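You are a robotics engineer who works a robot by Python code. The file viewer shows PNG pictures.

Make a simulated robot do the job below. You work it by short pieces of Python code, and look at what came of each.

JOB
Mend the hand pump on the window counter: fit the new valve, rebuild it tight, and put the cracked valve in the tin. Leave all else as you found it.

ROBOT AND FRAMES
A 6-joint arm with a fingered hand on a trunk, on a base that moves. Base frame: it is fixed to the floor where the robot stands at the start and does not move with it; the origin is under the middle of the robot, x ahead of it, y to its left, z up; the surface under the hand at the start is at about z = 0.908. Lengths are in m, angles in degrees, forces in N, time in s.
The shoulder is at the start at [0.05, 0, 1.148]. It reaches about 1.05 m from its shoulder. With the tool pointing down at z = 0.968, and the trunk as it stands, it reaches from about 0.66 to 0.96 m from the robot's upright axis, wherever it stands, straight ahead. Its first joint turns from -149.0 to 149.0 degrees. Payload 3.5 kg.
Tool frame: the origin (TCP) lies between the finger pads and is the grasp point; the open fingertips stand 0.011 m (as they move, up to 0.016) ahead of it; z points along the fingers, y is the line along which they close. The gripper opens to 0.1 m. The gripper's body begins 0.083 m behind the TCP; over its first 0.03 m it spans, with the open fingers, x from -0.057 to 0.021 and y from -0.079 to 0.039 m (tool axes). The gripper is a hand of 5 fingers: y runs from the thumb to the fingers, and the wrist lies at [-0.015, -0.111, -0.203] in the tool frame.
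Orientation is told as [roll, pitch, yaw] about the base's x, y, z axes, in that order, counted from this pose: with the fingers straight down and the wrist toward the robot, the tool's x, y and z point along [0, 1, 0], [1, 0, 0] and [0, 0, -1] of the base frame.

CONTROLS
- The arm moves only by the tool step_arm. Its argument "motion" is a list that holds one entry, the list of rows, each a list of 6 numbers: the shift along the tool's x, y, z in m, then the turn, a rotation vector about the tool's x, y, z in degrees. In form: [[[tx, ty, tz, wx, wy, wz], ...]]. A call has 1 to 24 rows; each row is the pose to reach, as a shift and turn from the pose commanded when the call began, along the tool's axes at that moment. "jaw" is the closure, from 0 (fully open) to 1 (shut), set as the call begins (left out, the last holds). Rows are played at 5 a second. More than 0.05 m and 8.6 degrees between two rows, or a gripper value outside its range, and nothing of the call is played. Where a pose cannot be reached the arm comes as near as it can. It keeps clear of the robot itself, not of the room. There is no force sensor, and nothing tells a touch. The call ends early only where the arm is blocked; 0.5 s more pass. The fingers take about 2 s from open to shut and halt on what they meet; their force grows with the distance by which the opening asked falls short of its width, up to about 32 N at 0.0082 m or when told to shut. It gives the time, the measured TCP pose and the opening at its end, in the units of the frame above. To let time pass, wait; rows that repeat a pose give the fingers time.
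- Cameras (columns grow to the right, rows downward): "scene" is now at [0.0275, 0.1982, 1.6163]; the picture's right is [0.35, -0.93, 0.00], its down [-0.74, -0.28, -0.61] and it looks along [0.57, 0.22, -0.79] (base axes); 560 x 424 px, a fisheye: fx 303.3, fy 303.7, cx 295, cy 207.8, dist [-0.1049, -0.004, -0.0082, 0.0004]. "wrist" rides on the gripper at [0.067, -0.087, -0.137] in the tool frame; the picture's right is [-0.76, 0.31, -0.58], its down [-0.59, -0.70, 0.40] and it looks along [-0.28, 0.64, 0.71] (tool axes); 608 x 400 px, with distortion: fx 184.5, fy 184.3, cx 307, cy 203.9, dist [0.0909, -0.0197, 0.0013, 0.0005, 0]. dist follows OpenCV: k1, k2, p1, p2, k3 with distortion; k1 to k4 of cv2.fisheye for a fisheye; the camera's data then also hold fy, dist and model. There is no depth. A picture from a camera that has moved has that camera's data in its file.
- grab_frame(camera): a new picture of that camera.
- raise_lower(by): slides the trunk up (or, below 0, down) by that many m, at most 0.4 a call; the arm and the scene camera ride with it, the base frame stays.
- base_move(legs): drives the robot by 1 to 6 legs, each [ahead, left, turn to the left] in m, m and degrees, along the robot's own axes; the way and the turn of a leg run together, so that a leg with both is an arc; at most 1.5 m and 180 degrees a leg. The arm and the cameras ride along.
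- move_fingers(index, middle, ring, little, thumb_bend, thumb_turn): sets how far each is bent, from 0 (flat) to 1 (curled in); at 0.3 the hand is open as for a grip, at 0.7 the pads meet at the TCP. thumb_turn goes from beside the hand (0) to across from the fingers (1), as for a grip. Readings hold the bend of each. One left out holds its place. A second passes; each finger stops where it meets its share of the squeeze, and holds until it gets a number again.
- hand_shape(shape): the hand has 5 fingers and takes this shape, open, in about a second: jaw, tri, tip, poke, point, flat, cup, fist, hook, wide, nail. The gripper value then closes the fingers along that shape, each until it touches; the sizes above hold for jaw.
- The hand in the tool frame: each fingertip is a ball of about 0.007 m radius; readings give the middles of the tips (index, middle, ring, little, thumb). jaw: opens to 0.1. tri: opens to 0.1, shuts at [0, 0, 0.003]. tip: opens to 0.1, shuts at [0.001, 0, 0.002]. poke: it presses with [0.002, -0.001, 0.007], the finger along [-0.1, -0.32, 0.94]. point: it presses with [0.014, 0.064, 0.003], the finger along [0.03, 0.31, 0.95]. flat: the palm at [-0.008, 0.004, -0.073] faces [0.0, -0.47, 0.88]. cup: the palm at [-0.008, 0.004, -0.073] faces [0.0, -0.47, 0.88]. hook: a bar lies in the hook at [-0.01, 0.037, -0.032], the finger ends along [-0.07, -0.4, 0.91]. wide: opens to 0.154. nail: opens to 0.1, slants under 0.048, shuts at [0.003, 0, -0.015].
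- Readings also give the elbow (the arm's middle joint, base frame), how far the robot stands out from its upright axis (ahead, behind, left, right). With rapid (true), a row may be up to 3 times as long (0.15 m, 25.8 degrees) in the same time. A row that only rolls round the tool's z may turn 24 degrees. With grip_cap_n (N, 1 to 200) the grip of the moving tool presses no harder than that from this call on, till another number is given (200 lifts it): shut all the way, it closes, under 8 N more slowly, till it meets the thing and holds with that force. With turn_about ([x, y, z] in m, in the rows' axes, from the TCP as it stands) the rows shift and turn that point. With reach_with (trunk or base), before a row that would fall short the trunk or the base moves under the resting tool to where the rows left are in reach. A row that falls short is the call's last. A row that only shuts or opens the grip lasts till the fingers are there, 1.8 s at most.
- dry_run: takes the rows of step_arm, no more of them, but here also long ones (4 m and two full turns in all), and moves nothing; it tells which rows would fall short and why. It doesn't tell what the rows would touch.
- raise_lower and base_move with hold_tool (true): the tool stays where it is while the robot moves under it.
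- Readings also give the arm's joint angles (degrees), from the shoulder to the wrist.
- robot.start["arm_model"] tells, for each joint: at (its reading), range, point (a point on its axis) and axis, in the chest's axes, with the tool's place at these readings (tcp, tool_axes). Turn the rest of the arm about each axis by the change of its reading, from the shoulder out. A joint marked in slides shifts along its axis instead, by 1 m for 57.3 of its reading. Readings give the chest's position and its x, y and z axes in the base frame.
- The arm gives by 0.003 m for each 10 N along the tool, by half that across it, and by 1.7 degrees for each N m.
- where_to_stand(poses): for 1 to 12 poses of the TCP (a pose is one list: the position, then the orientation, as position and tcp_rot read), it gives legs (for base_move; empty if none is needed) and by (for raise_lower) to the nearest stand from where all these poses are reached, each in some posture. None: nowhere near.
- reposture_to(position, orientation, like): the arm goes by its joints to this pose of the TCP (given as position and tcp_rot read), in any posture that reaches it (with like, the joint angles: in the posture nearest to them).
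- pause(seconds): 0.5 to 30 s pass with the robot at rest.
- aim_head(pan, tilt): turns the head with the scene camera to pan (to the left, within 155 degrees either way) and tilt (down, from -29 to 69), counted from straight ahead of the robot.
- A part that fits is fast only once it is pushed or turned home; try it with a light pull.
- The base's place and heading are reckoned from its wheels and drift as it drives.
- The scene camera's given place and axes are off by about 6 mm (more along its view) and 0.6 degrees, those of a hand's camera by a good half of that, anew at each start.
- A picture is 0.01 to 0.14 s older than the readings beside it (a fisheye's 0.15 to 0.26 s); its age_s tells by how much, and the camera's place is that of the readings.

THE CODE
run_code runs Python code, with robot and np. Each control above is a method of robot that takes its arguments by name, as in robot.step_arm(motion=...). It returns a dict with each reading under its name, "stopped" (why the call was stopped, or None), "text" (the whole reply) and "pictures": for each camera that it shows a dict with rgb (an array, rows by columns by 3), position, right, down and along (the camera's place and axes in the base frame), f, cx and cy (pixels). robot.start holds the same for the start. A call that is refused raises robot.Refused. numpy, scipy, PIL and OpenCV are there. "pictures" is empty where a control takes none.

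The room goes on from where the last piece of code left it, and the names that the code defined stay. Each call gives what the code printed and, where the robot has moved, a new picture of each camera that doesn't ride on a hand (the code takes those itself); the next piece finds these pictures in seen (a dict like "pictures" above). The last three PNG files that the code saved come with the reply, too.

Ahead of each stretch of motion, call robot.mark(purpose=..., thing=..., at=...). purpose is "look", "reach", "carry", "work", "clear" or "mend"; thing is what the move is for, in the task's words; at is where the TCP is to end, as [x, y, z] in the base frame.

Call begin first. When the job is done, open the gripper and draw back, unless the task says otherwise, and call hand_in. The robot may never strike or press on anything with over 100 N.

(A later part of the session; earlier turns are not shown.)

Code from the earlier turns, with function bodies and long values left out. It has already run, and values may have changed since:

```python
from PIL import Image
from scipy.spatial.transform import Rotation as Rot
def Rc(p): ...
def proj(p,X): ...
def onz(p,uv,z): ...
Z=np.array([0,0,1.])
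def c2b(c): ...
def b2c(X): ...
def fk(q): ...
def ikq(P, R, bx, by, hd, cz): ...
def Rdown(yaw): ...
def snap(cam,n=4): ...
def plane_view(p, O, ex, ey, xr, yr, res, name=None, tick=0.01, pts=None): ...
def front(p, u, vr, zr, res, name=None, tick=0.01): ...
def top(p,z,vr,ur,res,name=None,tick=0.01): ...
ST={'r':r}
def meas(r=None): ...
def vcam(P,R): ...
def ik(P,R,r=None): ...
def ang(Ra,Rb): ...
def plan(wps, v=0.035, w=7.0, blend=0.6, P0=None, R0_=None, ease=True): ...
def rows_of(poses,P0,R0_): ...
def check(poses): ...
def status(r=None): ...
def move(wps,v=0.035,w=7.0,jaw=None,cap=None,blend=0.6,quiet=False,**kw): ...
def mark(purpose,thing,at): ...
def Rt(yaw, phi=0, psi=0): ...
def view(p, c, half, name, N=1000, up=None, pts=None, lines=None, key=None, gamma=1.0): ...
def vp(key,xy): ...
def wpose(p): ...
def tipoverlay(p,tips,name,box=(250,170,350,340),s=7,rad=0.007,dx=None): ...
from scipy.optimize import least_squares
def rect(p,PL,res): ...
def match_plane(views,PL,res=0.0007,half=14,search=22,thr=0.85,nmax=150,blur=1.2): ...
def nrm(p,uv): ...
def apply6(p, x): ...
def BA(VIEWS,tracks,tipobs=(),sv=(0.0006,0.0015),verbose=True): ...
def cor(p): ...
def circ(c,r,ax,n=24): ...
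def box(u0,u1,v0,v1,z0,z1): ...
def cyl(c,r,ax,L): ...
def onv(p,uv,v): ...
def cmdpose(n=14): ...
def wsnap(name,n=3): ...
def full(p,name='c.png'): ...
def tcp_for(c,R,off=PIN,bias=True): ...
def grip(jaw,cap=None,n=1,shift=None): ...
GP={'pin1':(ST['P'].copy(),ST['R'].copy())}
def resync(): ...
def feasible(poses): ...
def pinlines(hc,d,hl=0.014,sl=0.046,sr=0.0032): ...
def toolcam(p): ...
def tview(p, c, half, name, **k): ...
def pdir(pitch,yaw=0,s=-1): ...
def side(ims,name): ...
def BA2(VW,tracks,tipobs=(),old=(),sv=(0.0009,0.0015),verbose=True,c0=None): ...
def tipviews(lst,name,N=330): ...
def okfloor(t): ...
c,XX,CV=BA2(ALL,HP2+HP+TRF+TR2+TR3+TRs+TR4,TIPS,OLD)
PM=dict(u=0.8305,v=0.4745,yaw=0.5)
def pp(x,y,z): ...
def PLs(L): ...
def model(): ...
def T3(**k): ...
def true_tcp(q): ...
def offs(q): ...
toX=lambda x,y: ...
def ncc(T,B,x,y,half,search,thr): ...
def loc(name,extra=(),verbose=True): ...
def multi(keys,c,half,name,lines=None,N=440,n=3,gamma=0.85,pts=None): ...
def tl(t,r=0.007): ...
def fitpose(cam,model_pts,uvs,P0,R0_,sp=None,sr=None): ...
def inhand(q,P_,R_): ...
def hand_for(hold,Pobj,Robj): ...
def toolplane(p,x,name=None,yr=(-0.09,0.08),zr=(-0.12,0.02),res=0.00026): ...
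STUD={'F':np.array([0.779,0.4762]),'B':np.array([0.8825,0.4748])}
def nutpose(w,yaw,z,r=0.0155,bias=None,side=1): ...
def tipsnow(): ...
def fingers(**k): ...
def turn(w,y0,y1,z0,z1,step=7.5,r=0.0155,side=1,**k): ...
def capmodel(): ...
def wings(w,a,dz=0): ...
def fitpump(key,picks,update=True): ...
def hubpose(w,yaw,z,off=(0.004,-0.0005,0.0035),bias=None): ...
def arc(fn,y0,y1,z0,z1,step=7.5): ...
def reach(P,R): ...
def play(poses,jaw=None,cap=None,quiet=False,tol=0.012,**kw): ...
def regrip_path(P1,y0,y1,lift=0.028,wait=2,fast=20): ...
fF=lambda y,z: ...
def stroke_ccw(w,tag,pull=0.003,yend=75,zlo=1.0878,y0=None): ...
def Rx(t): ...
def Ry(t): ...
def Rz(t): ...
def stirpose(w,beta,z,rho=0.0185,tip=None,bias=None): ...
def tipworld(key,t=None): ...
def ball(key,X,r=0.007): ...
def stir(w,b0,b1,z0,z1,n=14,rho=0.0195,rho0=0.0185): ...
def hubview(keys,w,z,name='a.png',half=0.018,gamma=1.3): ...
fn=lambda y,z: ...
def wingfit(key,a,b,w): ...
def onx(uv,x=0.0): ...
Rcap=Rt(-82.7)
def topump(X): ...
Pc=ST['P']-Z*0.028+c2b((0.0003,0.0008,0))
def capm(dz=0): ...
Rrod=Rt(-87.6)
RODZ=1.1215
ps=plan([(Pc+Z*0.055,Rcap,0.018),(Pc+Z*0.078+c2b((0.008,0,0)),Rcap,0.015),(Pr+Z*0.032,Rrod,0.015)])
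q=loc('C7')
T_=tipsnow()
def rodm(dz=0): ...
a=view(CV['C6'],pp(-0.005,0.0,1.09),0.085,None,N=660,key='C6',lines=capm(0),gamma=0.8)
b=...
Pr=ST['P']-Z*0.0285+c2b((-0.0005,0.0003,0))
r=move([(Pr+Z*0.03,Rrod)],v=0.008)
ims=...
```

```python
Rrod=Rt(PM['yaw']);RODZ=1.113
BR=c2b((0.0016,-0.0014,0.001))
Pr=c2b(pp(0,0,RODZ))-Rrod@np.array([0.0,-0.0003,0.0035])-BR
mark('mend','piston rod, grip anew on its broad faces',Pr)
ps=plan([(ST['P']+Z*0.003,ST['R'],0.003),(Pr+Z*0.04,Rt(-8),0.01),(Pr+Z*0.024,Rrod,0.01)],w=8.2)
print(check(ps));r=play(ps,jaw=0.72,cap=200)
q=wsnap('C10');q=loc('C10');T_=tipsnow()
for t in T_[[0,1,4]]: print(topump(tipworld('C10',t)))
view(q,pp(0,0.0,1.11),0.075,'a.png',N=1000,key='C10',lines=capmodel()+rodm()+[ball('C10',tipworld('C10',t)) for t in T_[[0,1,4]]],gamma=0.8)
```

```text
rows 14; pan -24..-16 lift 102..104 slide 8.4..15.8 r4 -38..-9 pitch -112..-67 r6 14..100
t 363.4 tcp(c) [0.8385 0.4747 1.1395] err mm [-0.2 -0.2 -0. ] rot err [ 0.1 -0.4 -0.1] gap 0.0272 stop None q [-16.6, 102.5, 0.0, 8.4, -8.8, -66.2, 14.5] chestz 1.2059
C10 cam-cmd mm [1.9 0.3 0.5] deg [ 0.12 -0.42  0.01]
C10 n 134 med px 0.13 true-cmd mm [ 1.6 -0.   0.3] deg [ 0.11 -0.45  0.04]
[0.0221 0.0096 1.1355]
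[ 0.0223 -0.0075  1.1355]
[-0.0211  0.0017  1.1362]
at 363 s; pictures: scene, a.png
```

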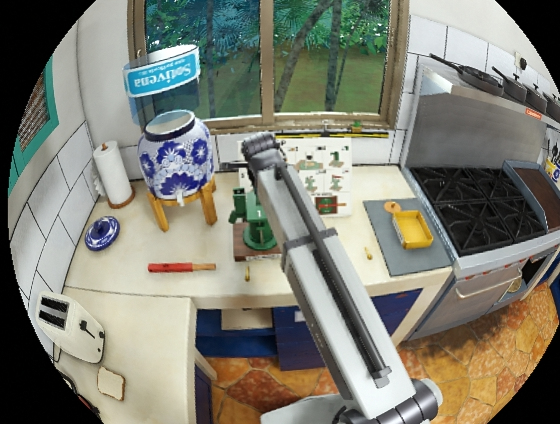

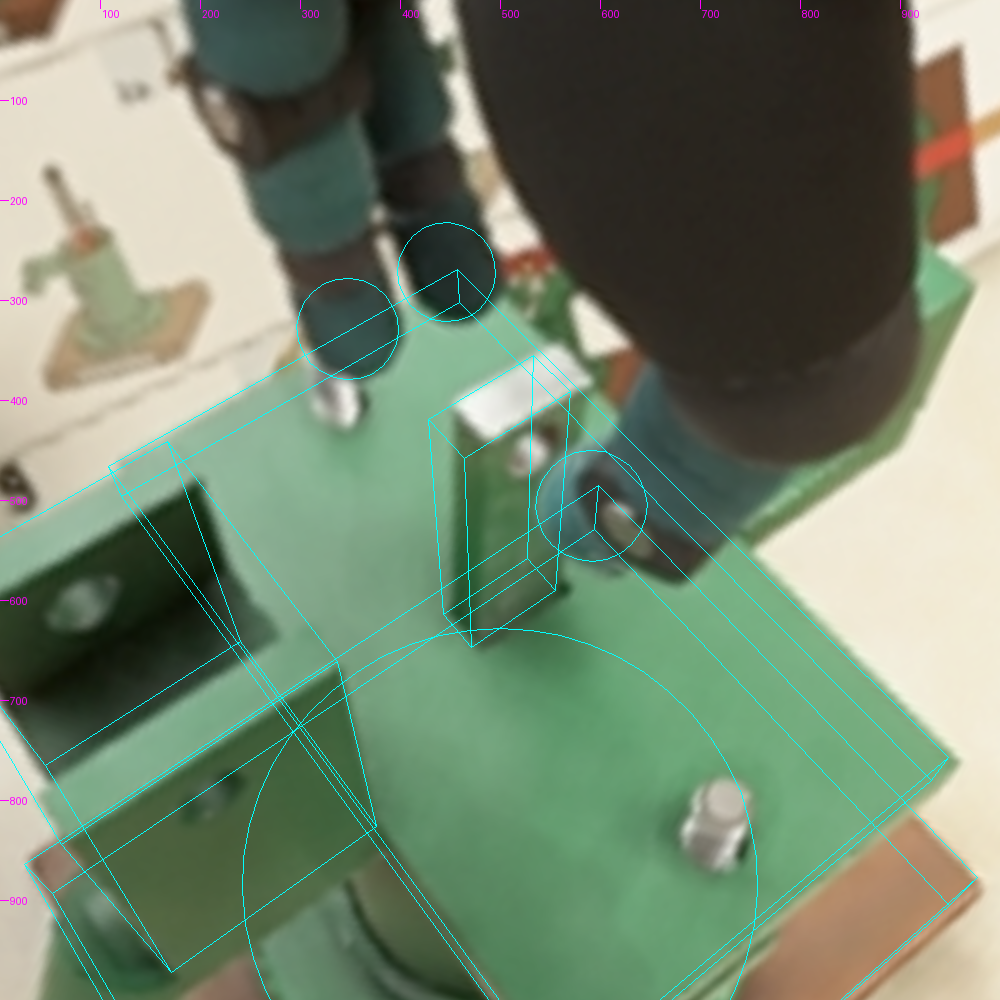

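```python
view(CV['C9'],pp(0,0.0,1.13),0.025,'a.png',N=500,key='C9',lines=rodm())
print('C10 on z',[topump(b2c(onz(*vp('C10',xy),1.1335))) for xy in [(452,400),(558,345),(594,384),(492,436),(524,391)]])
```

```text
C10 on z [array([0.0047, 0.0046, 1.1335]), array([ 0.0034, -0.0128,  1.1335]), array([-0.0049, -0.0124,  1.1335]), array([-0.0034,  0.0039,  1.1335]), array([-0.    , -0.0041,  1.1335])]
at 363 s; pictures: a.png
```

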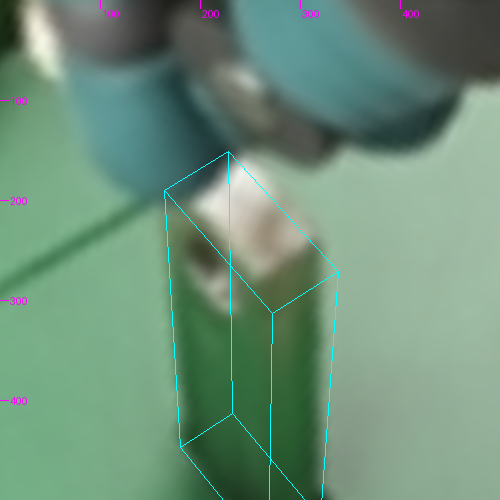

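```python
BR=c2b((0.0016,-0.0003,0.0005))
def rodpose(y,z,psi=0,x=0,phi=0):
    R=Rt(PM['yaw'],phi,psi);return c2b(pp(x,y,z))-R@np.array([0.0004,-0.0003,0.0035])-BR,R
move([rodpose(-0.003,1.122,2.4)+(0.008,),rodpose(-0.0029,1.113,2.4)+(0.008,)],quiet=True)
grip(1.0,200)
wsnap('C11');loc('C11')
GP['rod_on']=(ST['P'].copy(),ST['R'].copy())
ims=[view(CV[k],pp(-0.005,0.0,1.10+d/2),0.06,None,N=800,key=k,lines=capm(0)+rodm(d)[1:2],gamma=0.8) for k,d in (('C11',0),)];side(ims,'a.png')
```

```text
t 366.4 tcp(c) [0.8398 0.47   1.1146] err mm [ 0.9 -0.3 -1.4] rot err [-0.1 -0.4 -0.2] gap 0.0055 stop None q [-15.4, 100.3, 0.0, 8.0, -6.2, -63.3, 14.1] chestz 1.2058
tips [[0.0076, 0.0088, 0.0032], [-0.0082, 0.0057, 0.0027], [-0.0226, -0.0178, -0.0435], [-0.0322, -0.0161, -0.0531], [-0.0007, -0.0084, 0.0004]] bend [0.69, 0.71, 0.96, 0.98, 0.68, 1.0]
C11 cam-cmd mm [ 3.2 -0.6 -0.3] deg [ 0.07 -0.43  0.01]
C11 n 151 med px 0.11 true-cmd mm [ 2.1 -1.3 -0.5] deg [-0.02 -0.39  0.02]
at 366 s; pictures: scene, a.png
```

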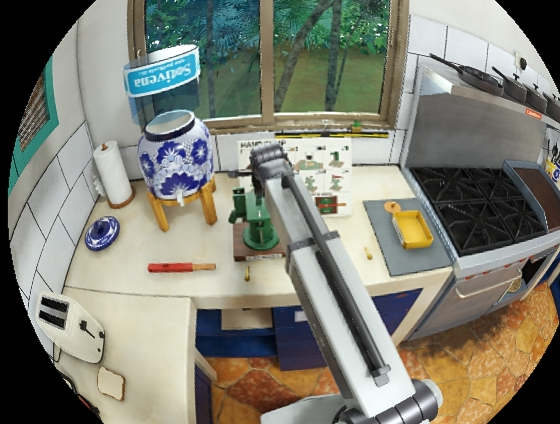

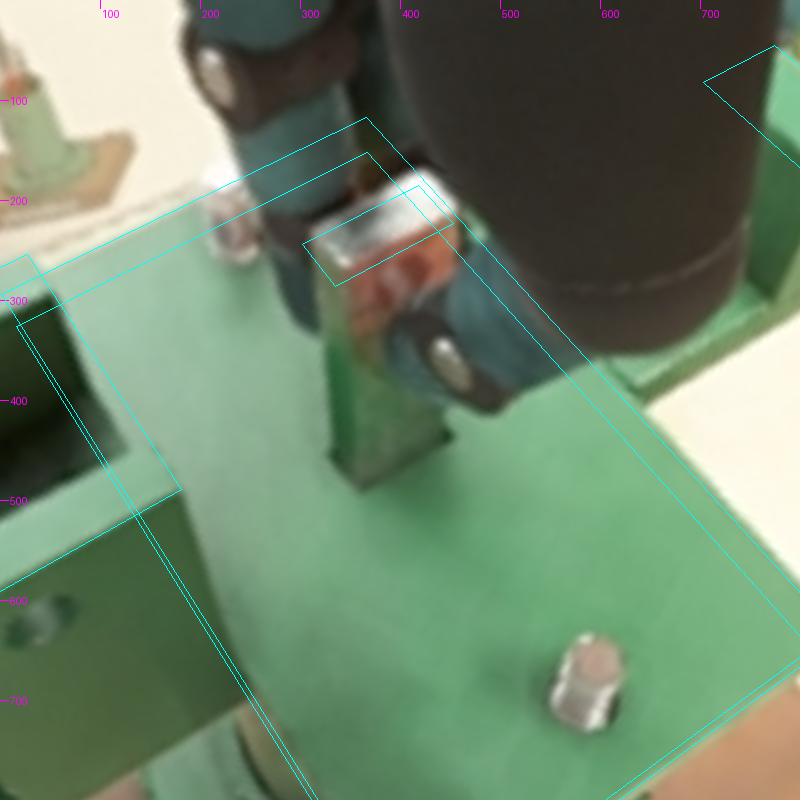

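```python
mark('carry','piston with the cap on it, up out of the barrel',rodpose(0,1.21)[0])
r=move([rodpose(-0.0005,1.128,0.3)+(0.006,),rodpose(0,1.143,0)+(0.008,)]);print(r['fingertips'])
snap('wrist',1);wsnap('C12');loc('C12')
view(CV['C12'],pp(-0.005,0.0,1.12),0.075,'a.png',N=900,key='C12',lines=capm(0)+rodm(0.03)[1:2],gamma=0.8)
```

```text
t 368.0 tcp(c) [0.841  0.4732 1.144 ] err mm [ 2.2 -0.2 -2. ] rot err [-0.   0.2 -0.3] gap 0.0028 stop None q [-16.4, 103.1, 0.0, 8.6, -8.7, -67.2, 14.3] chestz 1.2059
[[0.0054, 0.009, 0.0013], [-0.0091, 0.0041, 0.0036], [-0.0233, -0.02, -0.0555], [-0.0318, -0.0169, -0.0627], [0.0003, -0.0078, 0.0014]]
C12 cam-cmd mm [ 3.4  0.6 -0.7] deg [ 0.1   0.01 -0.17]
C12 n 149 med px 0.1 true-cmd mm [ 3.  -1.1 -0.6] deg [-0.01 -0.03 -0.15]
at 368 s; pictures: scene, a.png
```

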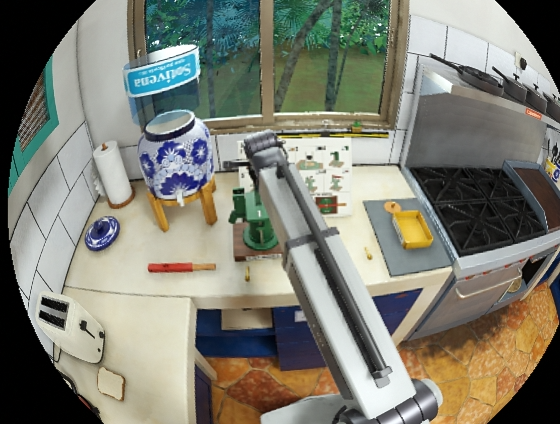

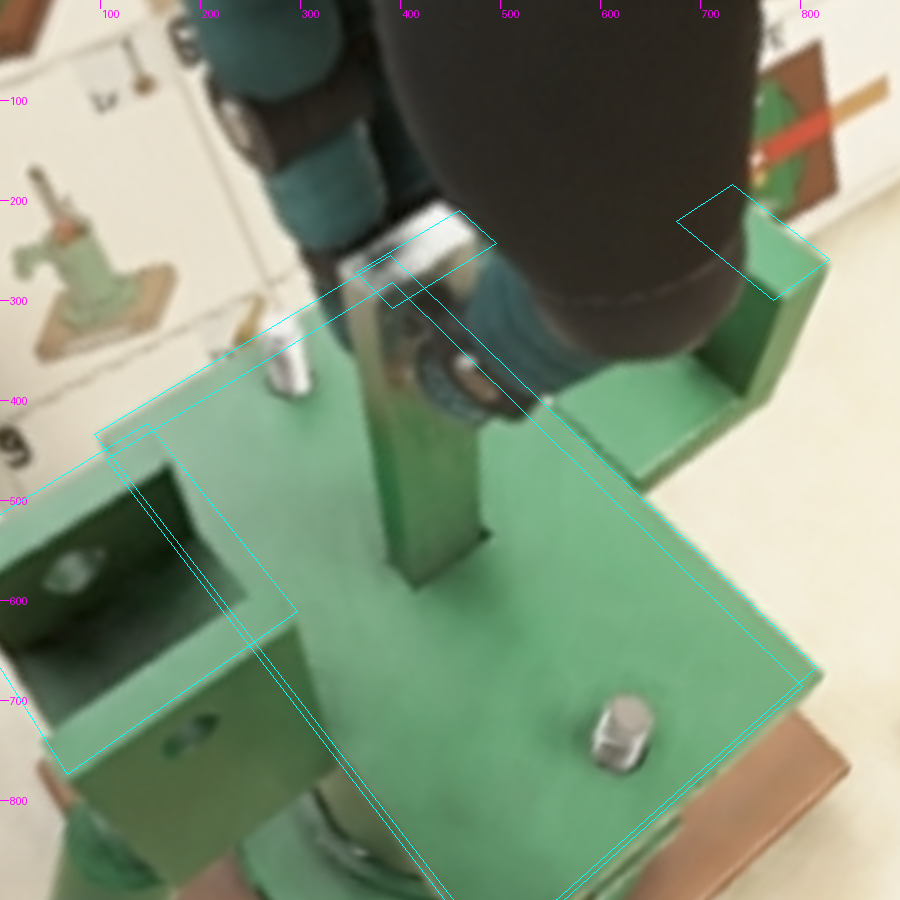

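```python
BR=c2b((0.0026,-0.0002,0.0))
r=move([rodpose(0,1.163,0)+(0.008,)]);print(r['fingertips'])
snap('wrist',1);wsnap('C13');loc('C13')
view(CV['C13'],pp(-0.005,0.0,1.13),0.085,'a.png',N=900,key='C13',lines=capm(0)+rodm(0.05)[1:2],gamma=0.8)
```

```text
t 369.1 tcp(c) [0.8388 0.4721 1.1641] err mm [ 1.  -1.2 -2.4] rot err [-0.   0.2 -0.3] gap 0.0027 stop None q [-16.4, 104.8, 0.0, 8.8, -8.6, -68.9, 14.1] chestz 1.2055
[[0.0054, 0.009, 0.0013], [-0.0091, 0.0041, 0.0036], [-0.0233, -0.02, -0.0555], [-0.0318, -0.0169, -0.0627], [0.0003, -0.0078, 0.0014]]
C13 cam-cmd mm [ 2.8  0.3 -3. ] deg [ 0.07  0.18 -0.14]
C13 n 147 med px 0.12 true-cmd mm [ 2.8 -1.3 -2.5] deg [-0.01  0.13 -0.12]
at 369 s; pictures: scene, a.png
```

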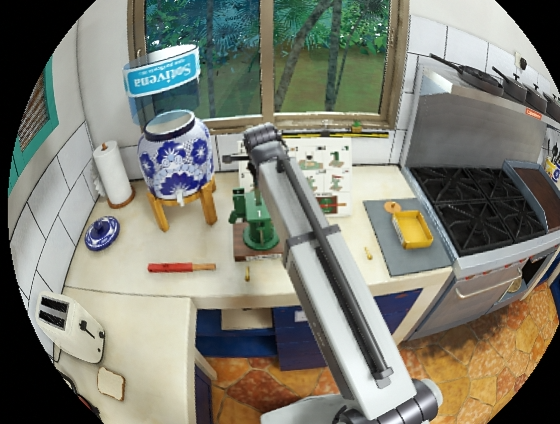

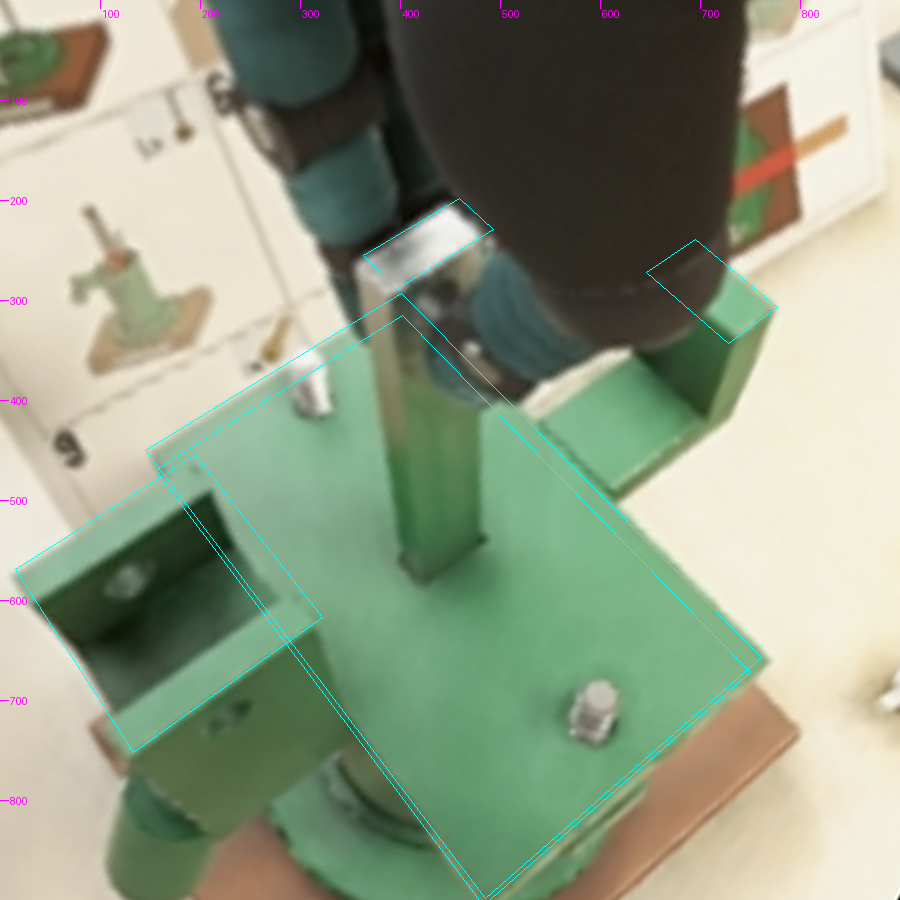

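```python
r=move([rodpose(0,1.175,0)+(0.005,)]);print(r['fingertips'])
snap('wrist',1);wsnap('C14');loc('C14')
view(CV['C14'],pp(-0.005,0.0,1.135),0.09,'a.png',N=900,key='C14',lines=capm(0)+rodm(0.060)[1:2],gamma=0.8)
```

```text
t 370.4 tcp(c) [0.839  0.4731 1.1744] err mm [ 1.2 -0.2 -4.1] rot err [-0.   0.3 -0.3] gap 0.0018 stop None q [-16.5, 105.8, 0.0, 8.9, -8.6, -69.9, 14.0] chestz 1.2056
[[0.0037, 0.0092, 0.0024], [-0.0091, 0.0041, 0.0036], [-0.0233, -0.02, -0.0555], [-0.0318, -0.0169, -0.0627], [-0.0009, -0.0088, 0.0016]]
C14 cam-cmd mm [ 3.4  0.4 -3.3] deg [ 0.04  0.02 -0.22]
C14 n 150 med px 0.11 true-cmd mm [ 2.7 -0.2 -3.6] deg [-0.04  0.01 -0.18]
at 370 s; pictures: scene, a.png
```

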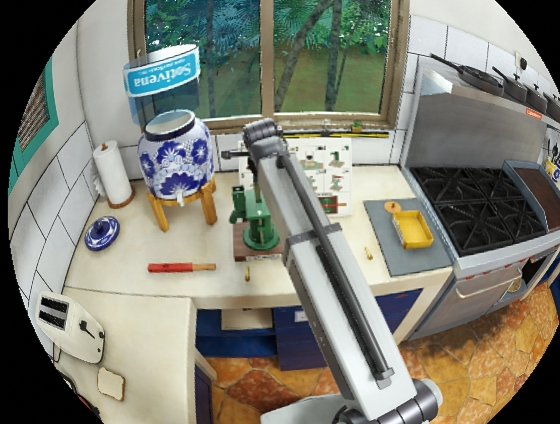

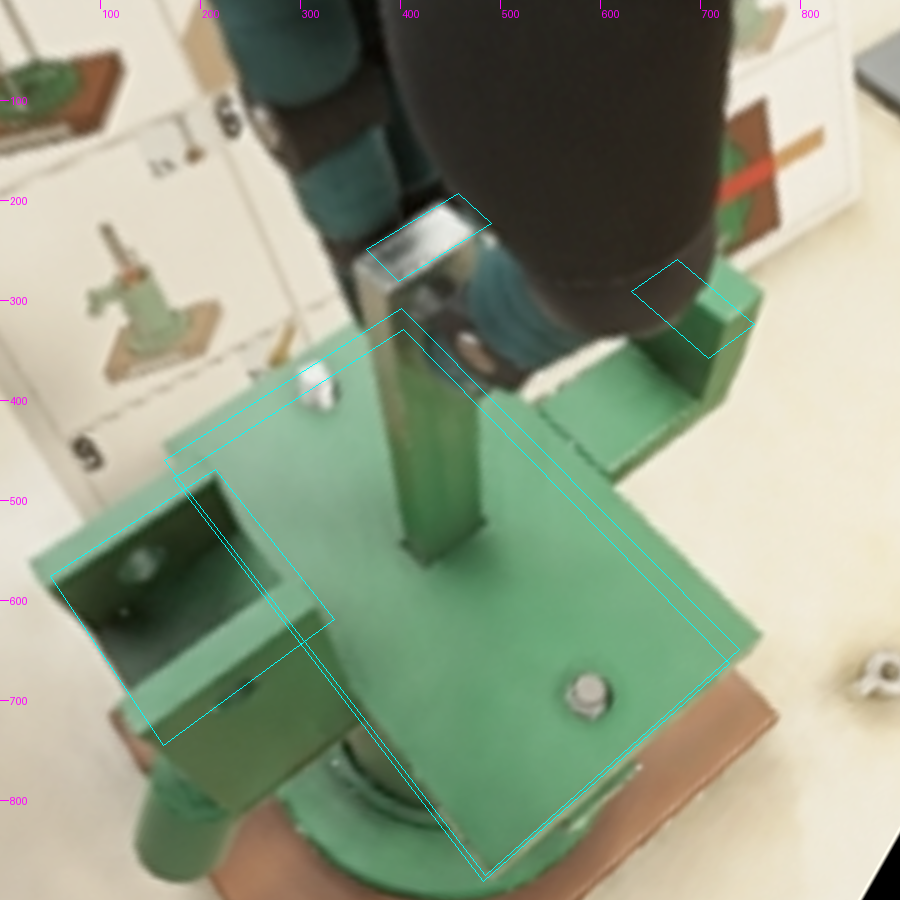

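```python
r=move([rodpose(0,1.202,0)+(0.007,)]);print(r['fingertips'])
snap('wrist',1);wsnap('C15');loc('C15')
a=view(CV['C15'],pp(-0.005,0.0,1.15),0.10,None,N=800,key='C15',lines=capm(0.035)+rodm(0.087)[1:2],gamma=0.8)
b=view(cor(snap('scene',6)),pp(0,0,1.09),0.11,None,N=500,key='s');side([a,b],'a.png')
```

```text
t 372.1 tcp(c) [0.8388 0.4732 1.2101] err mm [ 1.  -0.   4.6] rot err [ 0.1  0.2 -0.3] gap 0.0001 stop None q [-16.4, 108.7, 0.0, 9.6, -8.4, -72.8, 13.5] chestz 1.2051
[[0.0065, -0.0011, -0.0005], [-0.0095, 0.0029, 0.0042], [-0.0233, -0.02, -0.0555], [-0.0318, -0.0169, -0.0627], [-0.0055, 0.0008, -0.0009]]
C15 cam-cmd mm [ 2.2 -0.4  4.6] deg [ 0.06  0.16 -0.15]
C15 n 167 med px 0.13 true-cmd mm [ 2.3 -1.3  5.3] deg [ 0.03  0.07 -0.15]
at 372 s; pictures: scene, a.png
```

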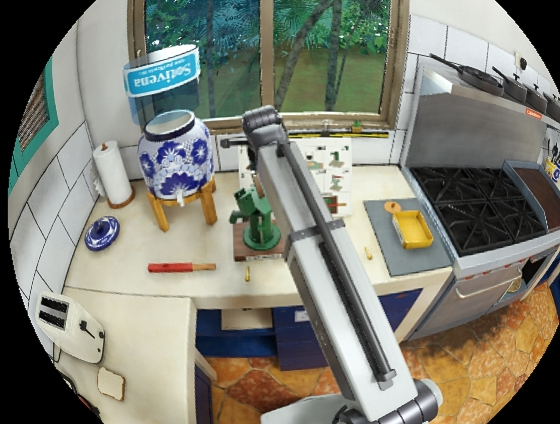

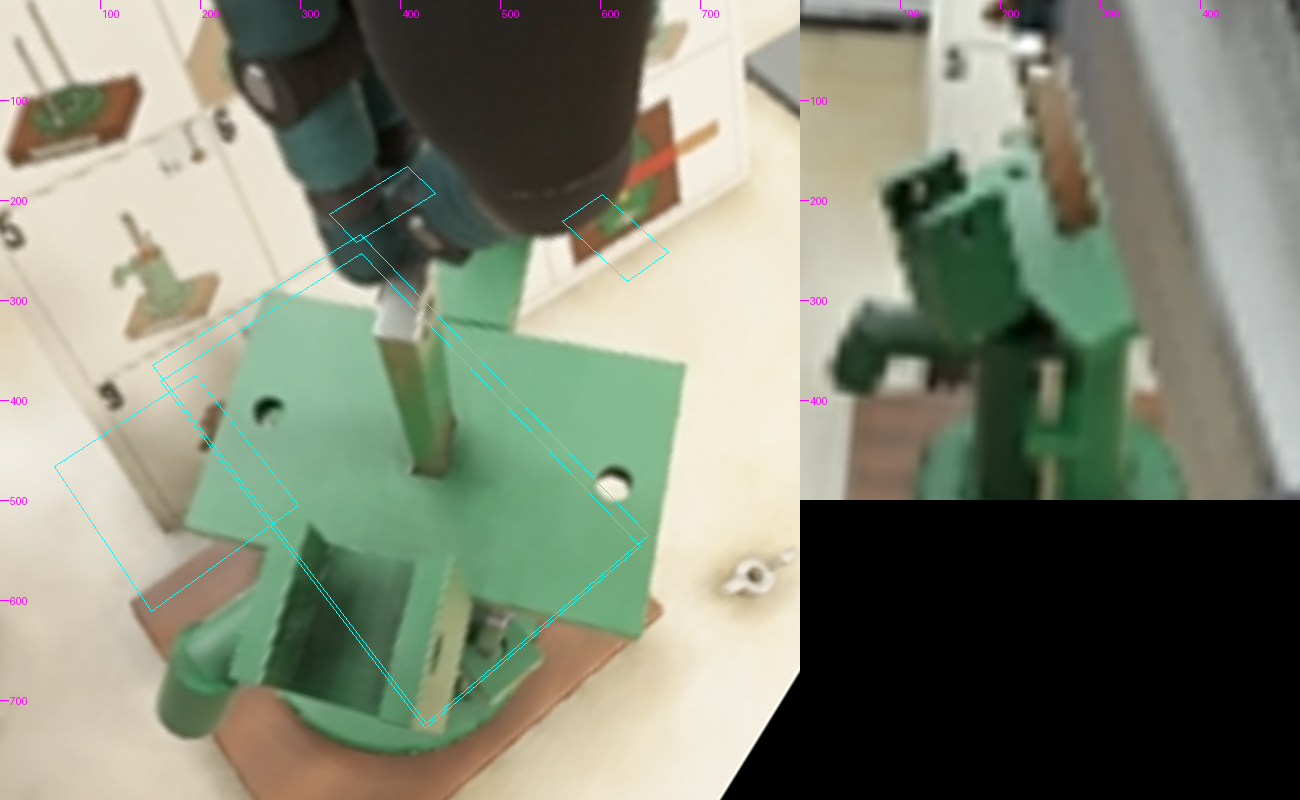

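```python
import time;time.sleep(2)
q=wsnap('C16',4);q=loc('C16')
Image.fromarray(q['rgb']).resize((1216,800),Image.BICUBIC).save('a.png')
CV['s16']=cor(snap('scene',8));view(CV['s16'],pp(0,0,1.06),0.15,'b.png',N=900,key='s16')
r=robot.grab_frame(camera='wrist');print(r['text'][:600])
```

```text
C16 cam-cmd mm [ 2.2 -0.4  4.6] deg [ 0.06  0.16 -0.15]
C16 n 167 med px 0.13 true-cmd mm [ 2.3 -1.4  5.3] deg [ 0.03  0.07 -0.15]
taken
at 372 s; pictures: a.png, b.png
```

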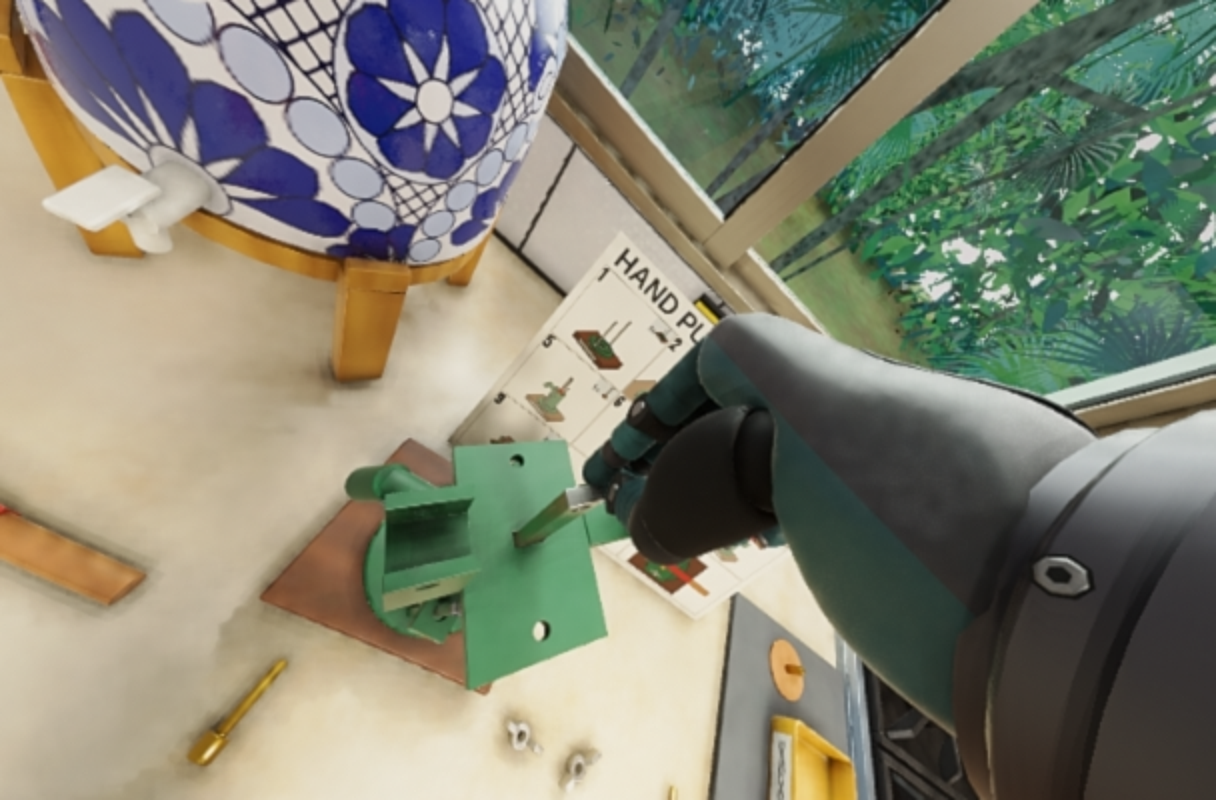

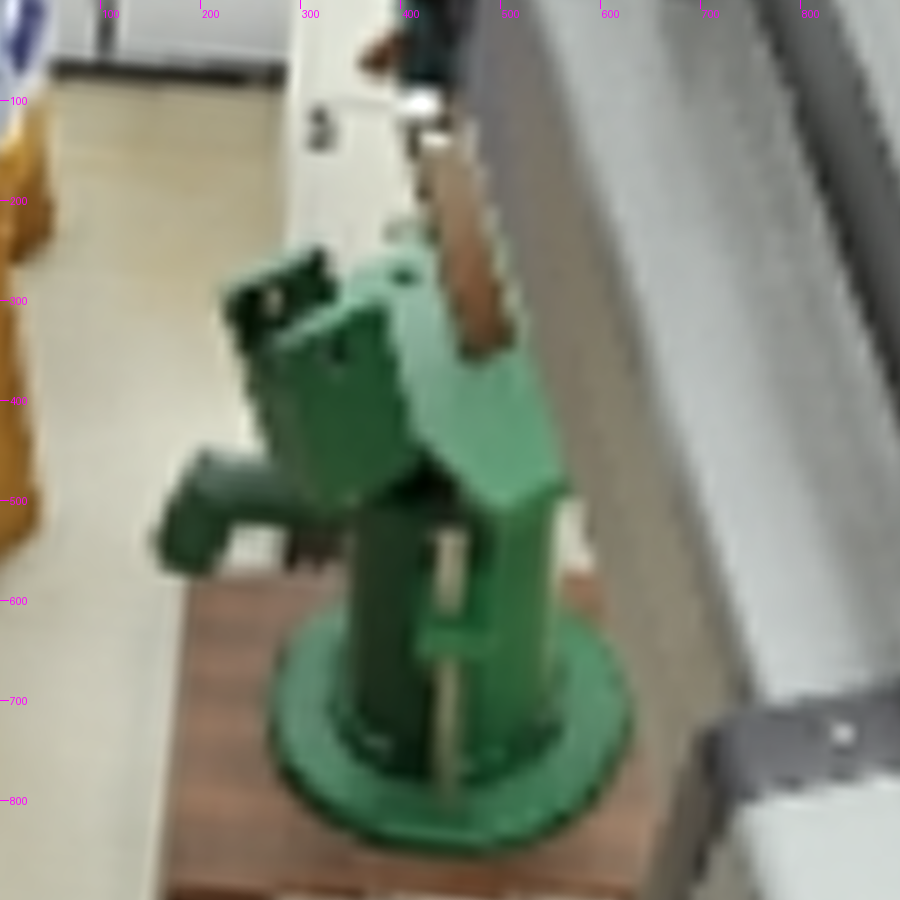

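```python
CAPP=dict(BL=(0.0655,0.0395,0),BR=(0.0655,-0.0395,0),FR=(-0.0655,-0.0395,0),FL=(-0.0655,0.0395,0),hB=(0.0517,0,0),hF=(-0.0517,0,0))
def fitcap(obs,x0):
    def pose(x): return x[:3],Rot.from_rotvec(np.radians(x[3:])).as_matrix()
    def f(x):
        o,R=pose(x);return np.concatenate([proj(vp(k,xy)[0],c2b(o+R@np.array(CAPP[n] if isinstance(n,str) else n)))-vp(k,xy)[1] for k,n,xy in obs])
    s=least_squares(f,x0,x_scale=[.001]*3+[.5]*3);o,R=pose(s.x)
    print('o',o,'pump',topump(o),'rpy',np.round(Rot.from_matrix(R).as_euler('xyz',degrees=True),1),'res',np.round(s.fun,1).tolist());return o,R
def caplines(o,R,rod=0.1055):
    L=box(-0.0655,0.0655,-0.0395,0.0395,-0.01,0)+box(-0.0195,0.0205,0.039,0.075,-0.005,0.0575)+box(-0.014,0.012,-0.088,-0.072,-0.006,0.034)+box(-0.014,0.012,-0.088,-0.0395,-0.006,0.004)+[circ((s*0.0517,0,0),0.005,(0,0,1)) for s in (1,-1)]
    if rod: L+=box(-0.004,0.004,-0.0087,0.0087,0,rod)
    return [[o+R@np.array(x) for x in l] for l in L]
view(CV['C16'],pp(-0.005,0.0,1.12),0.095,'a.png',N=1100,key='C16',gamma=0.8)
o,R=fitcap([('C15',n,xy) for n,xy in dict(BL=(184,527),BR=(265,292),FR=(685,365),FL=(640,637),hB=(268,411),hF=(614,484)).items()],[0.84,0.46,1.1,-10,0,40])
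view(CV['C16'],pp(-0.005,0.0,1.12),0.095,'b.png',N=1000,key='C16b',gamma=0.8,lines=caplines(o,R))
view(CV['s16'],pp(0,0,1.1),0.13,'c.png',N=900,key='s16',lines=caplines(o,R)+[circ(pp(0,0,1.068),0.036,(0,0,1))]+[[np.r_[STUD[w],z] for z in (1.05,1.0965)] for w in 'FB'])
print('rod top',topump(o+R@[0,0,0.1055]),[topump(tipworld('C16',t)) for t in tipsnow()[[0,1,4]]])
```

```text
o [0.8329 0.4627 1.1117] pump [-0.0075 -0.0105  1.1117] rpy [-7.   5.7 38.5] res [0.0, -0.1, 0.2, 0.0, -0.1, -0.0, -0.0, 0.2, -0.2, 0.2, 0.0, -0.3]
rod top [-0.0067  0.0061  1.2159] [array([-0.0011,  0.0041,  1.2113]), array([ 0.0032, -0.0103,  1.2063]), array([ 0.0014, -0.0064,  1.2113])]
at 372 s; pictures: scene, a.png, b.png, c.png
```

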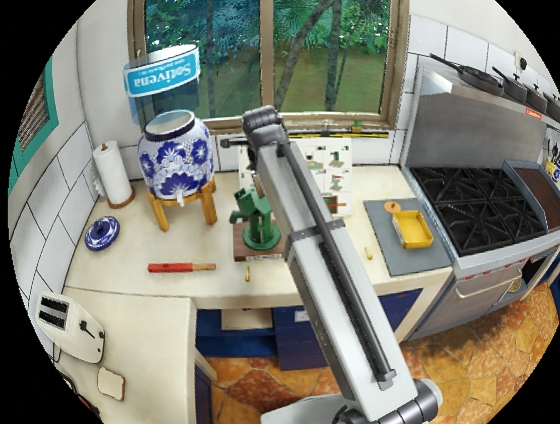

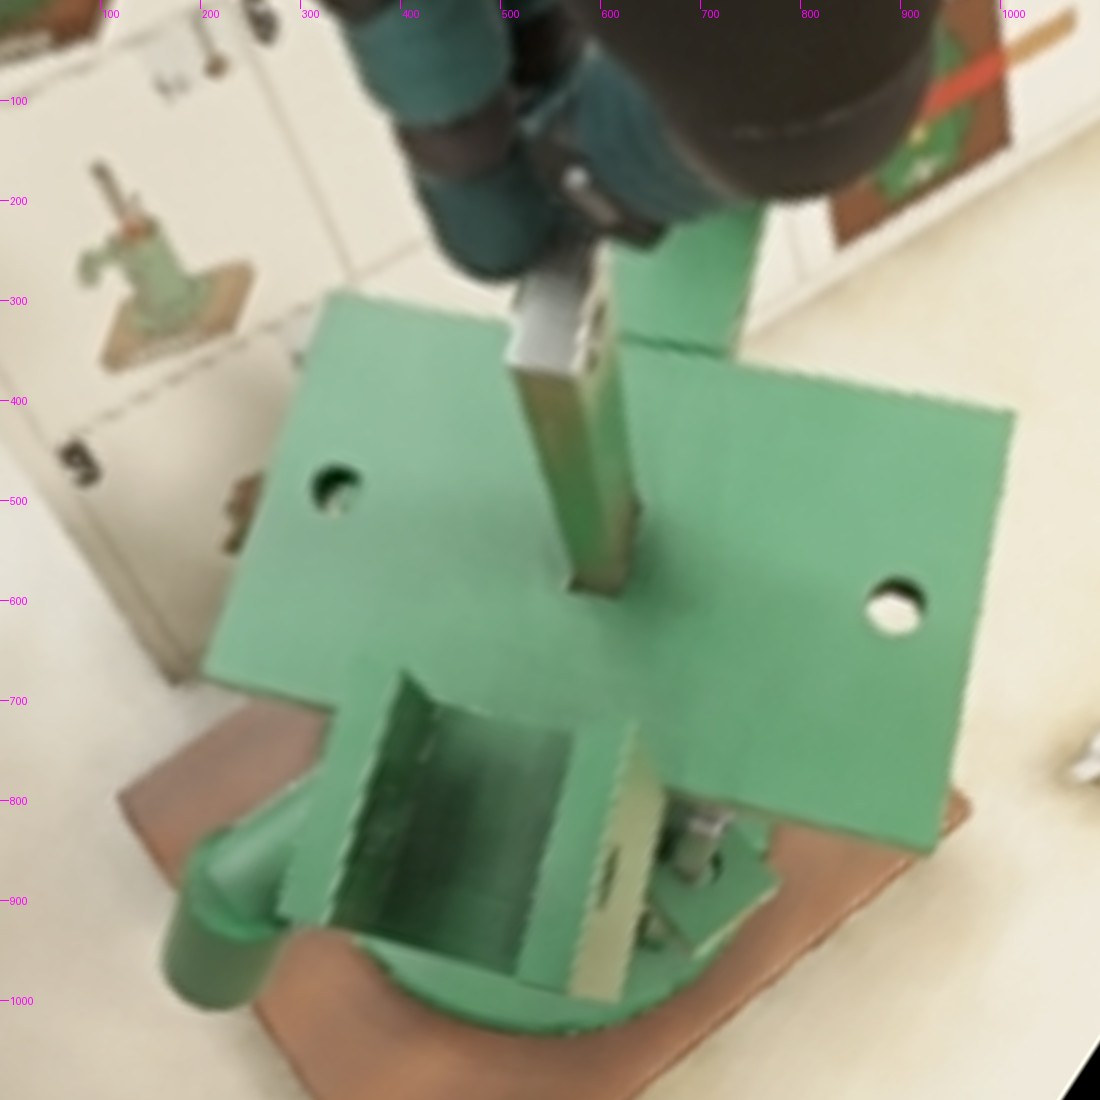

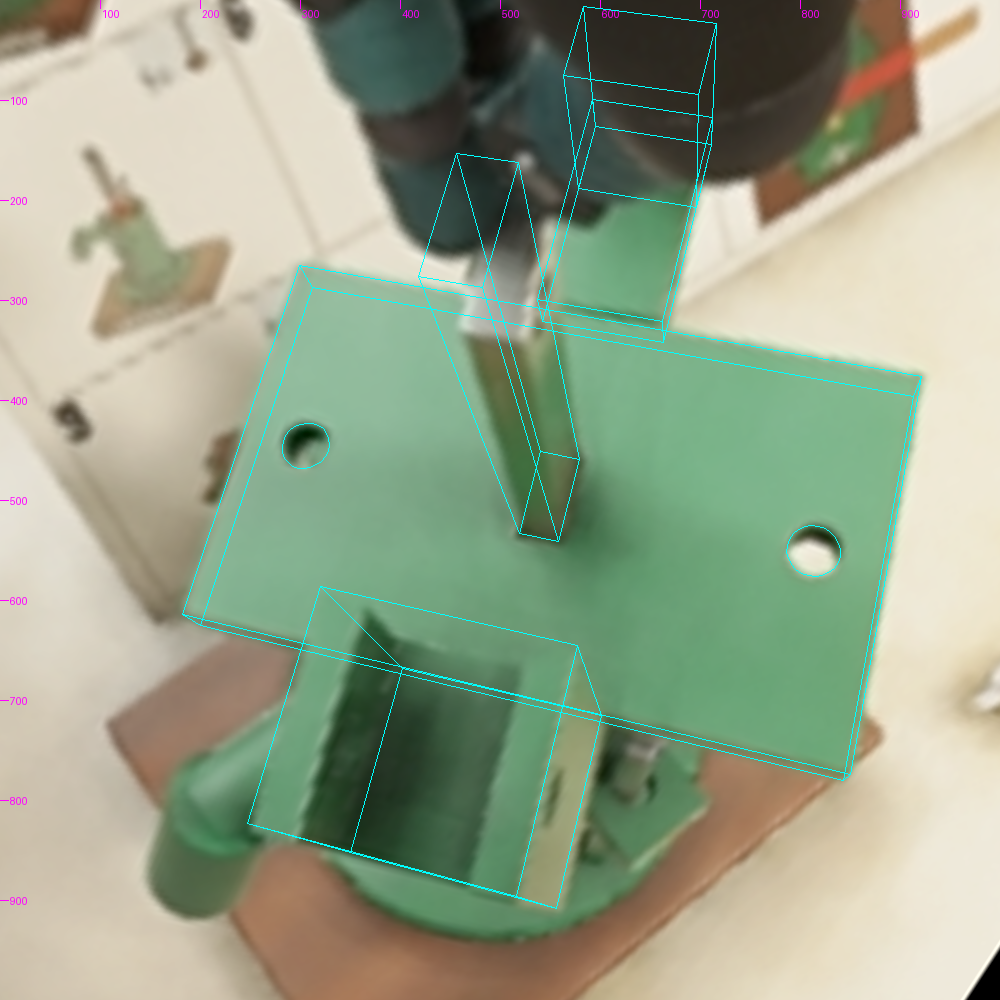

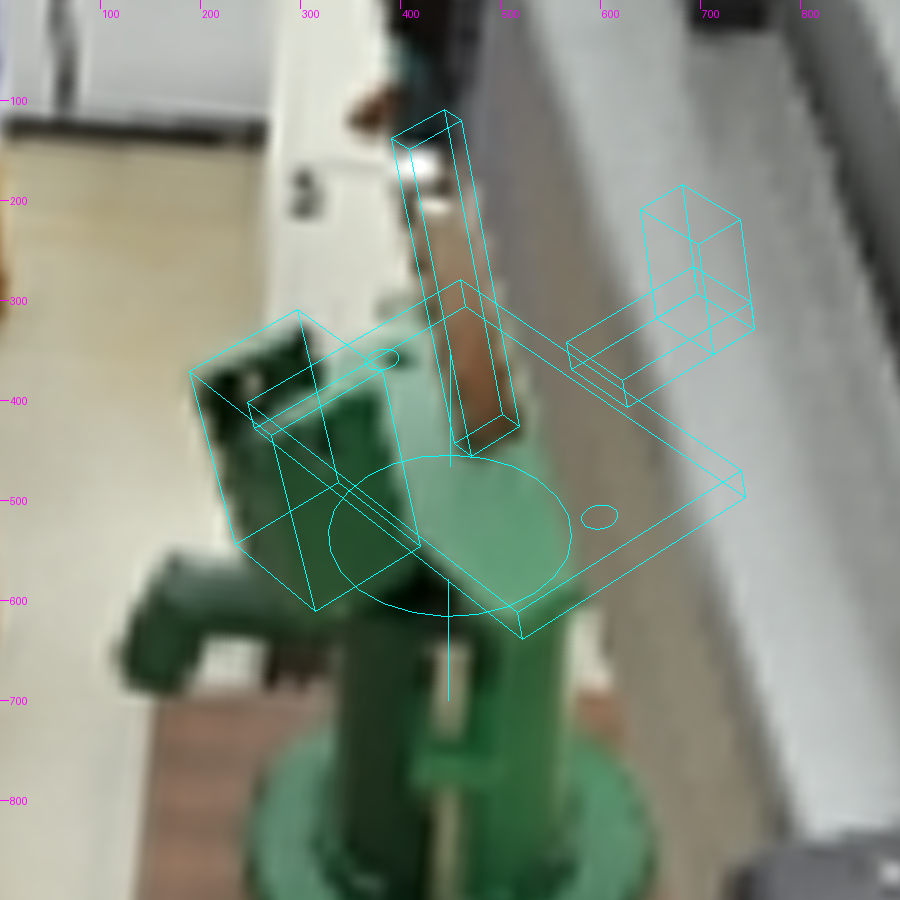

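```python
mark('mend','piston rod: ease off its top',ST['P']+Z*0.012)
Pa,Ra=ST['P'].copy(),ST['R'].copy()
r=play([(Pa+Z*d,Ra) for d in (0.001,0.0025,0.004,0.0055,0.007,0.0085)]);print(r['fingertips'])
snap('wrist',2);q=wsnap('C17',4);q=loc('C17')
view(q,pp(-0.005,0.0,1.12),0.095,'a.png',N=1000,key='C17',gamma=0.8,lines=caplines(o,R,0.094))
```

```text
t 374.0 tcp(c) [0.8379 0.471  1.2191] err mm [ 0.1 -2.3  5.1] rot err [ 0.1  0.3 -0.3] gap 0.0001 stop None q [-16.3, 109.4, 0.0, 9.7, -8.2, -73.6, 13.3] chestz 1.2048
[[0.0069, -0.0008, -0.0006], [-0.0119, 0.0041, 0.0039], [-0.0229, -0.0175, -0.0469], [-0.0324, -0.0175, -0.0547], [-0.0022, 0.0016, 0.0013]]
C17 cam-cmd mm [ 2.1 -1.   3.3] deg [ 0.03  0.1  -0.17]
C17 n 184 med px 0.11 true-cmd mm [ 1.3 -2.   3. ] deg [-0.03  0.12 -0.12]
at 374 s; pictures: scene, a.png
```

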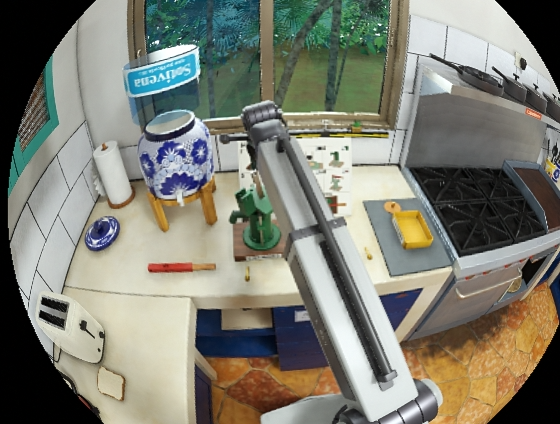

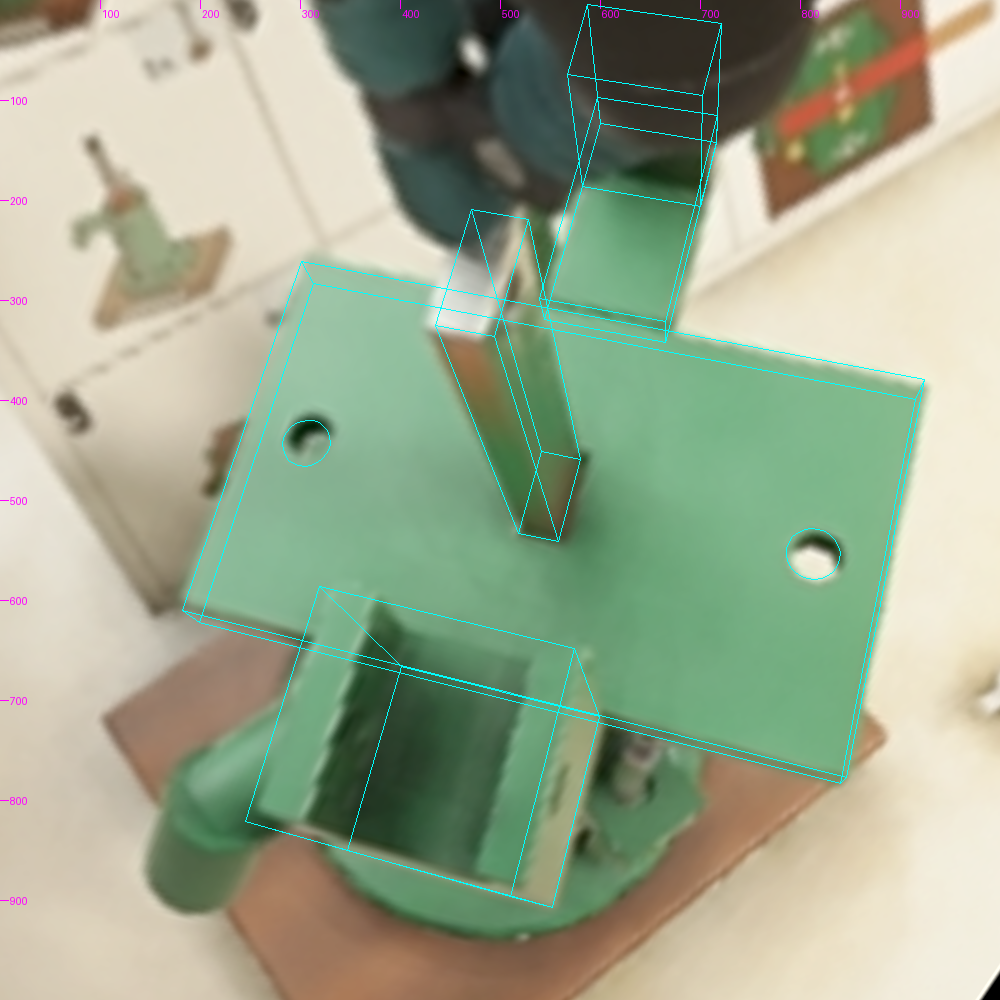

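```python
Pa=ST['P'].copy()
r=play([(Pa+Z*d,Ra) for d in (0.002,0.005,0.009,0.013,0.016)]);print(r['fingertips'])
snap('wrist',2);q=wsnap('C18',4);q=loc('C18')
view(q,pp(-0.005,0.0,1.12),0.095,'a.png',N=1000,key='C18',gamma=0.8)
CV['s18']=cor(snap('scene',8));view(CV['s18'],pp(0,0,1.11),0.12,'b.png',N=800,key='s18',lines=caplines(o,R,0.094))
```

```text
t 375.7 tcp(c) [0.8369 0.4738 1.2296] err mm [-0.9  0.5 -0.4] rot err [-0.   0.3 -0.3] gap 0.0001 stop None q [-16.5, 110.4, 0.0, 10.0, -8.3, -74.6, 13.2] chestz 1.2048
[[0.0074, 0.0027, 0.0003], [-0.0103, 0.001, 0.0028], [-0.0234, -0.0176, -0.0486], [-0.0318, -0.0175, -0.0576], [0.0005, 0.0059, -0.0008]]
C18 cam-cmd mm [ 1.9 -0.3 -0.2] deg [ 0.03  0.18 -0.11]
C18 n 188 med px 0.11 true-cmd mm [ 1.  -0.9  0.7] deg [-0.04  0.18 -0.11]
at 377 s; pictures: scene, a.png, b.png
```

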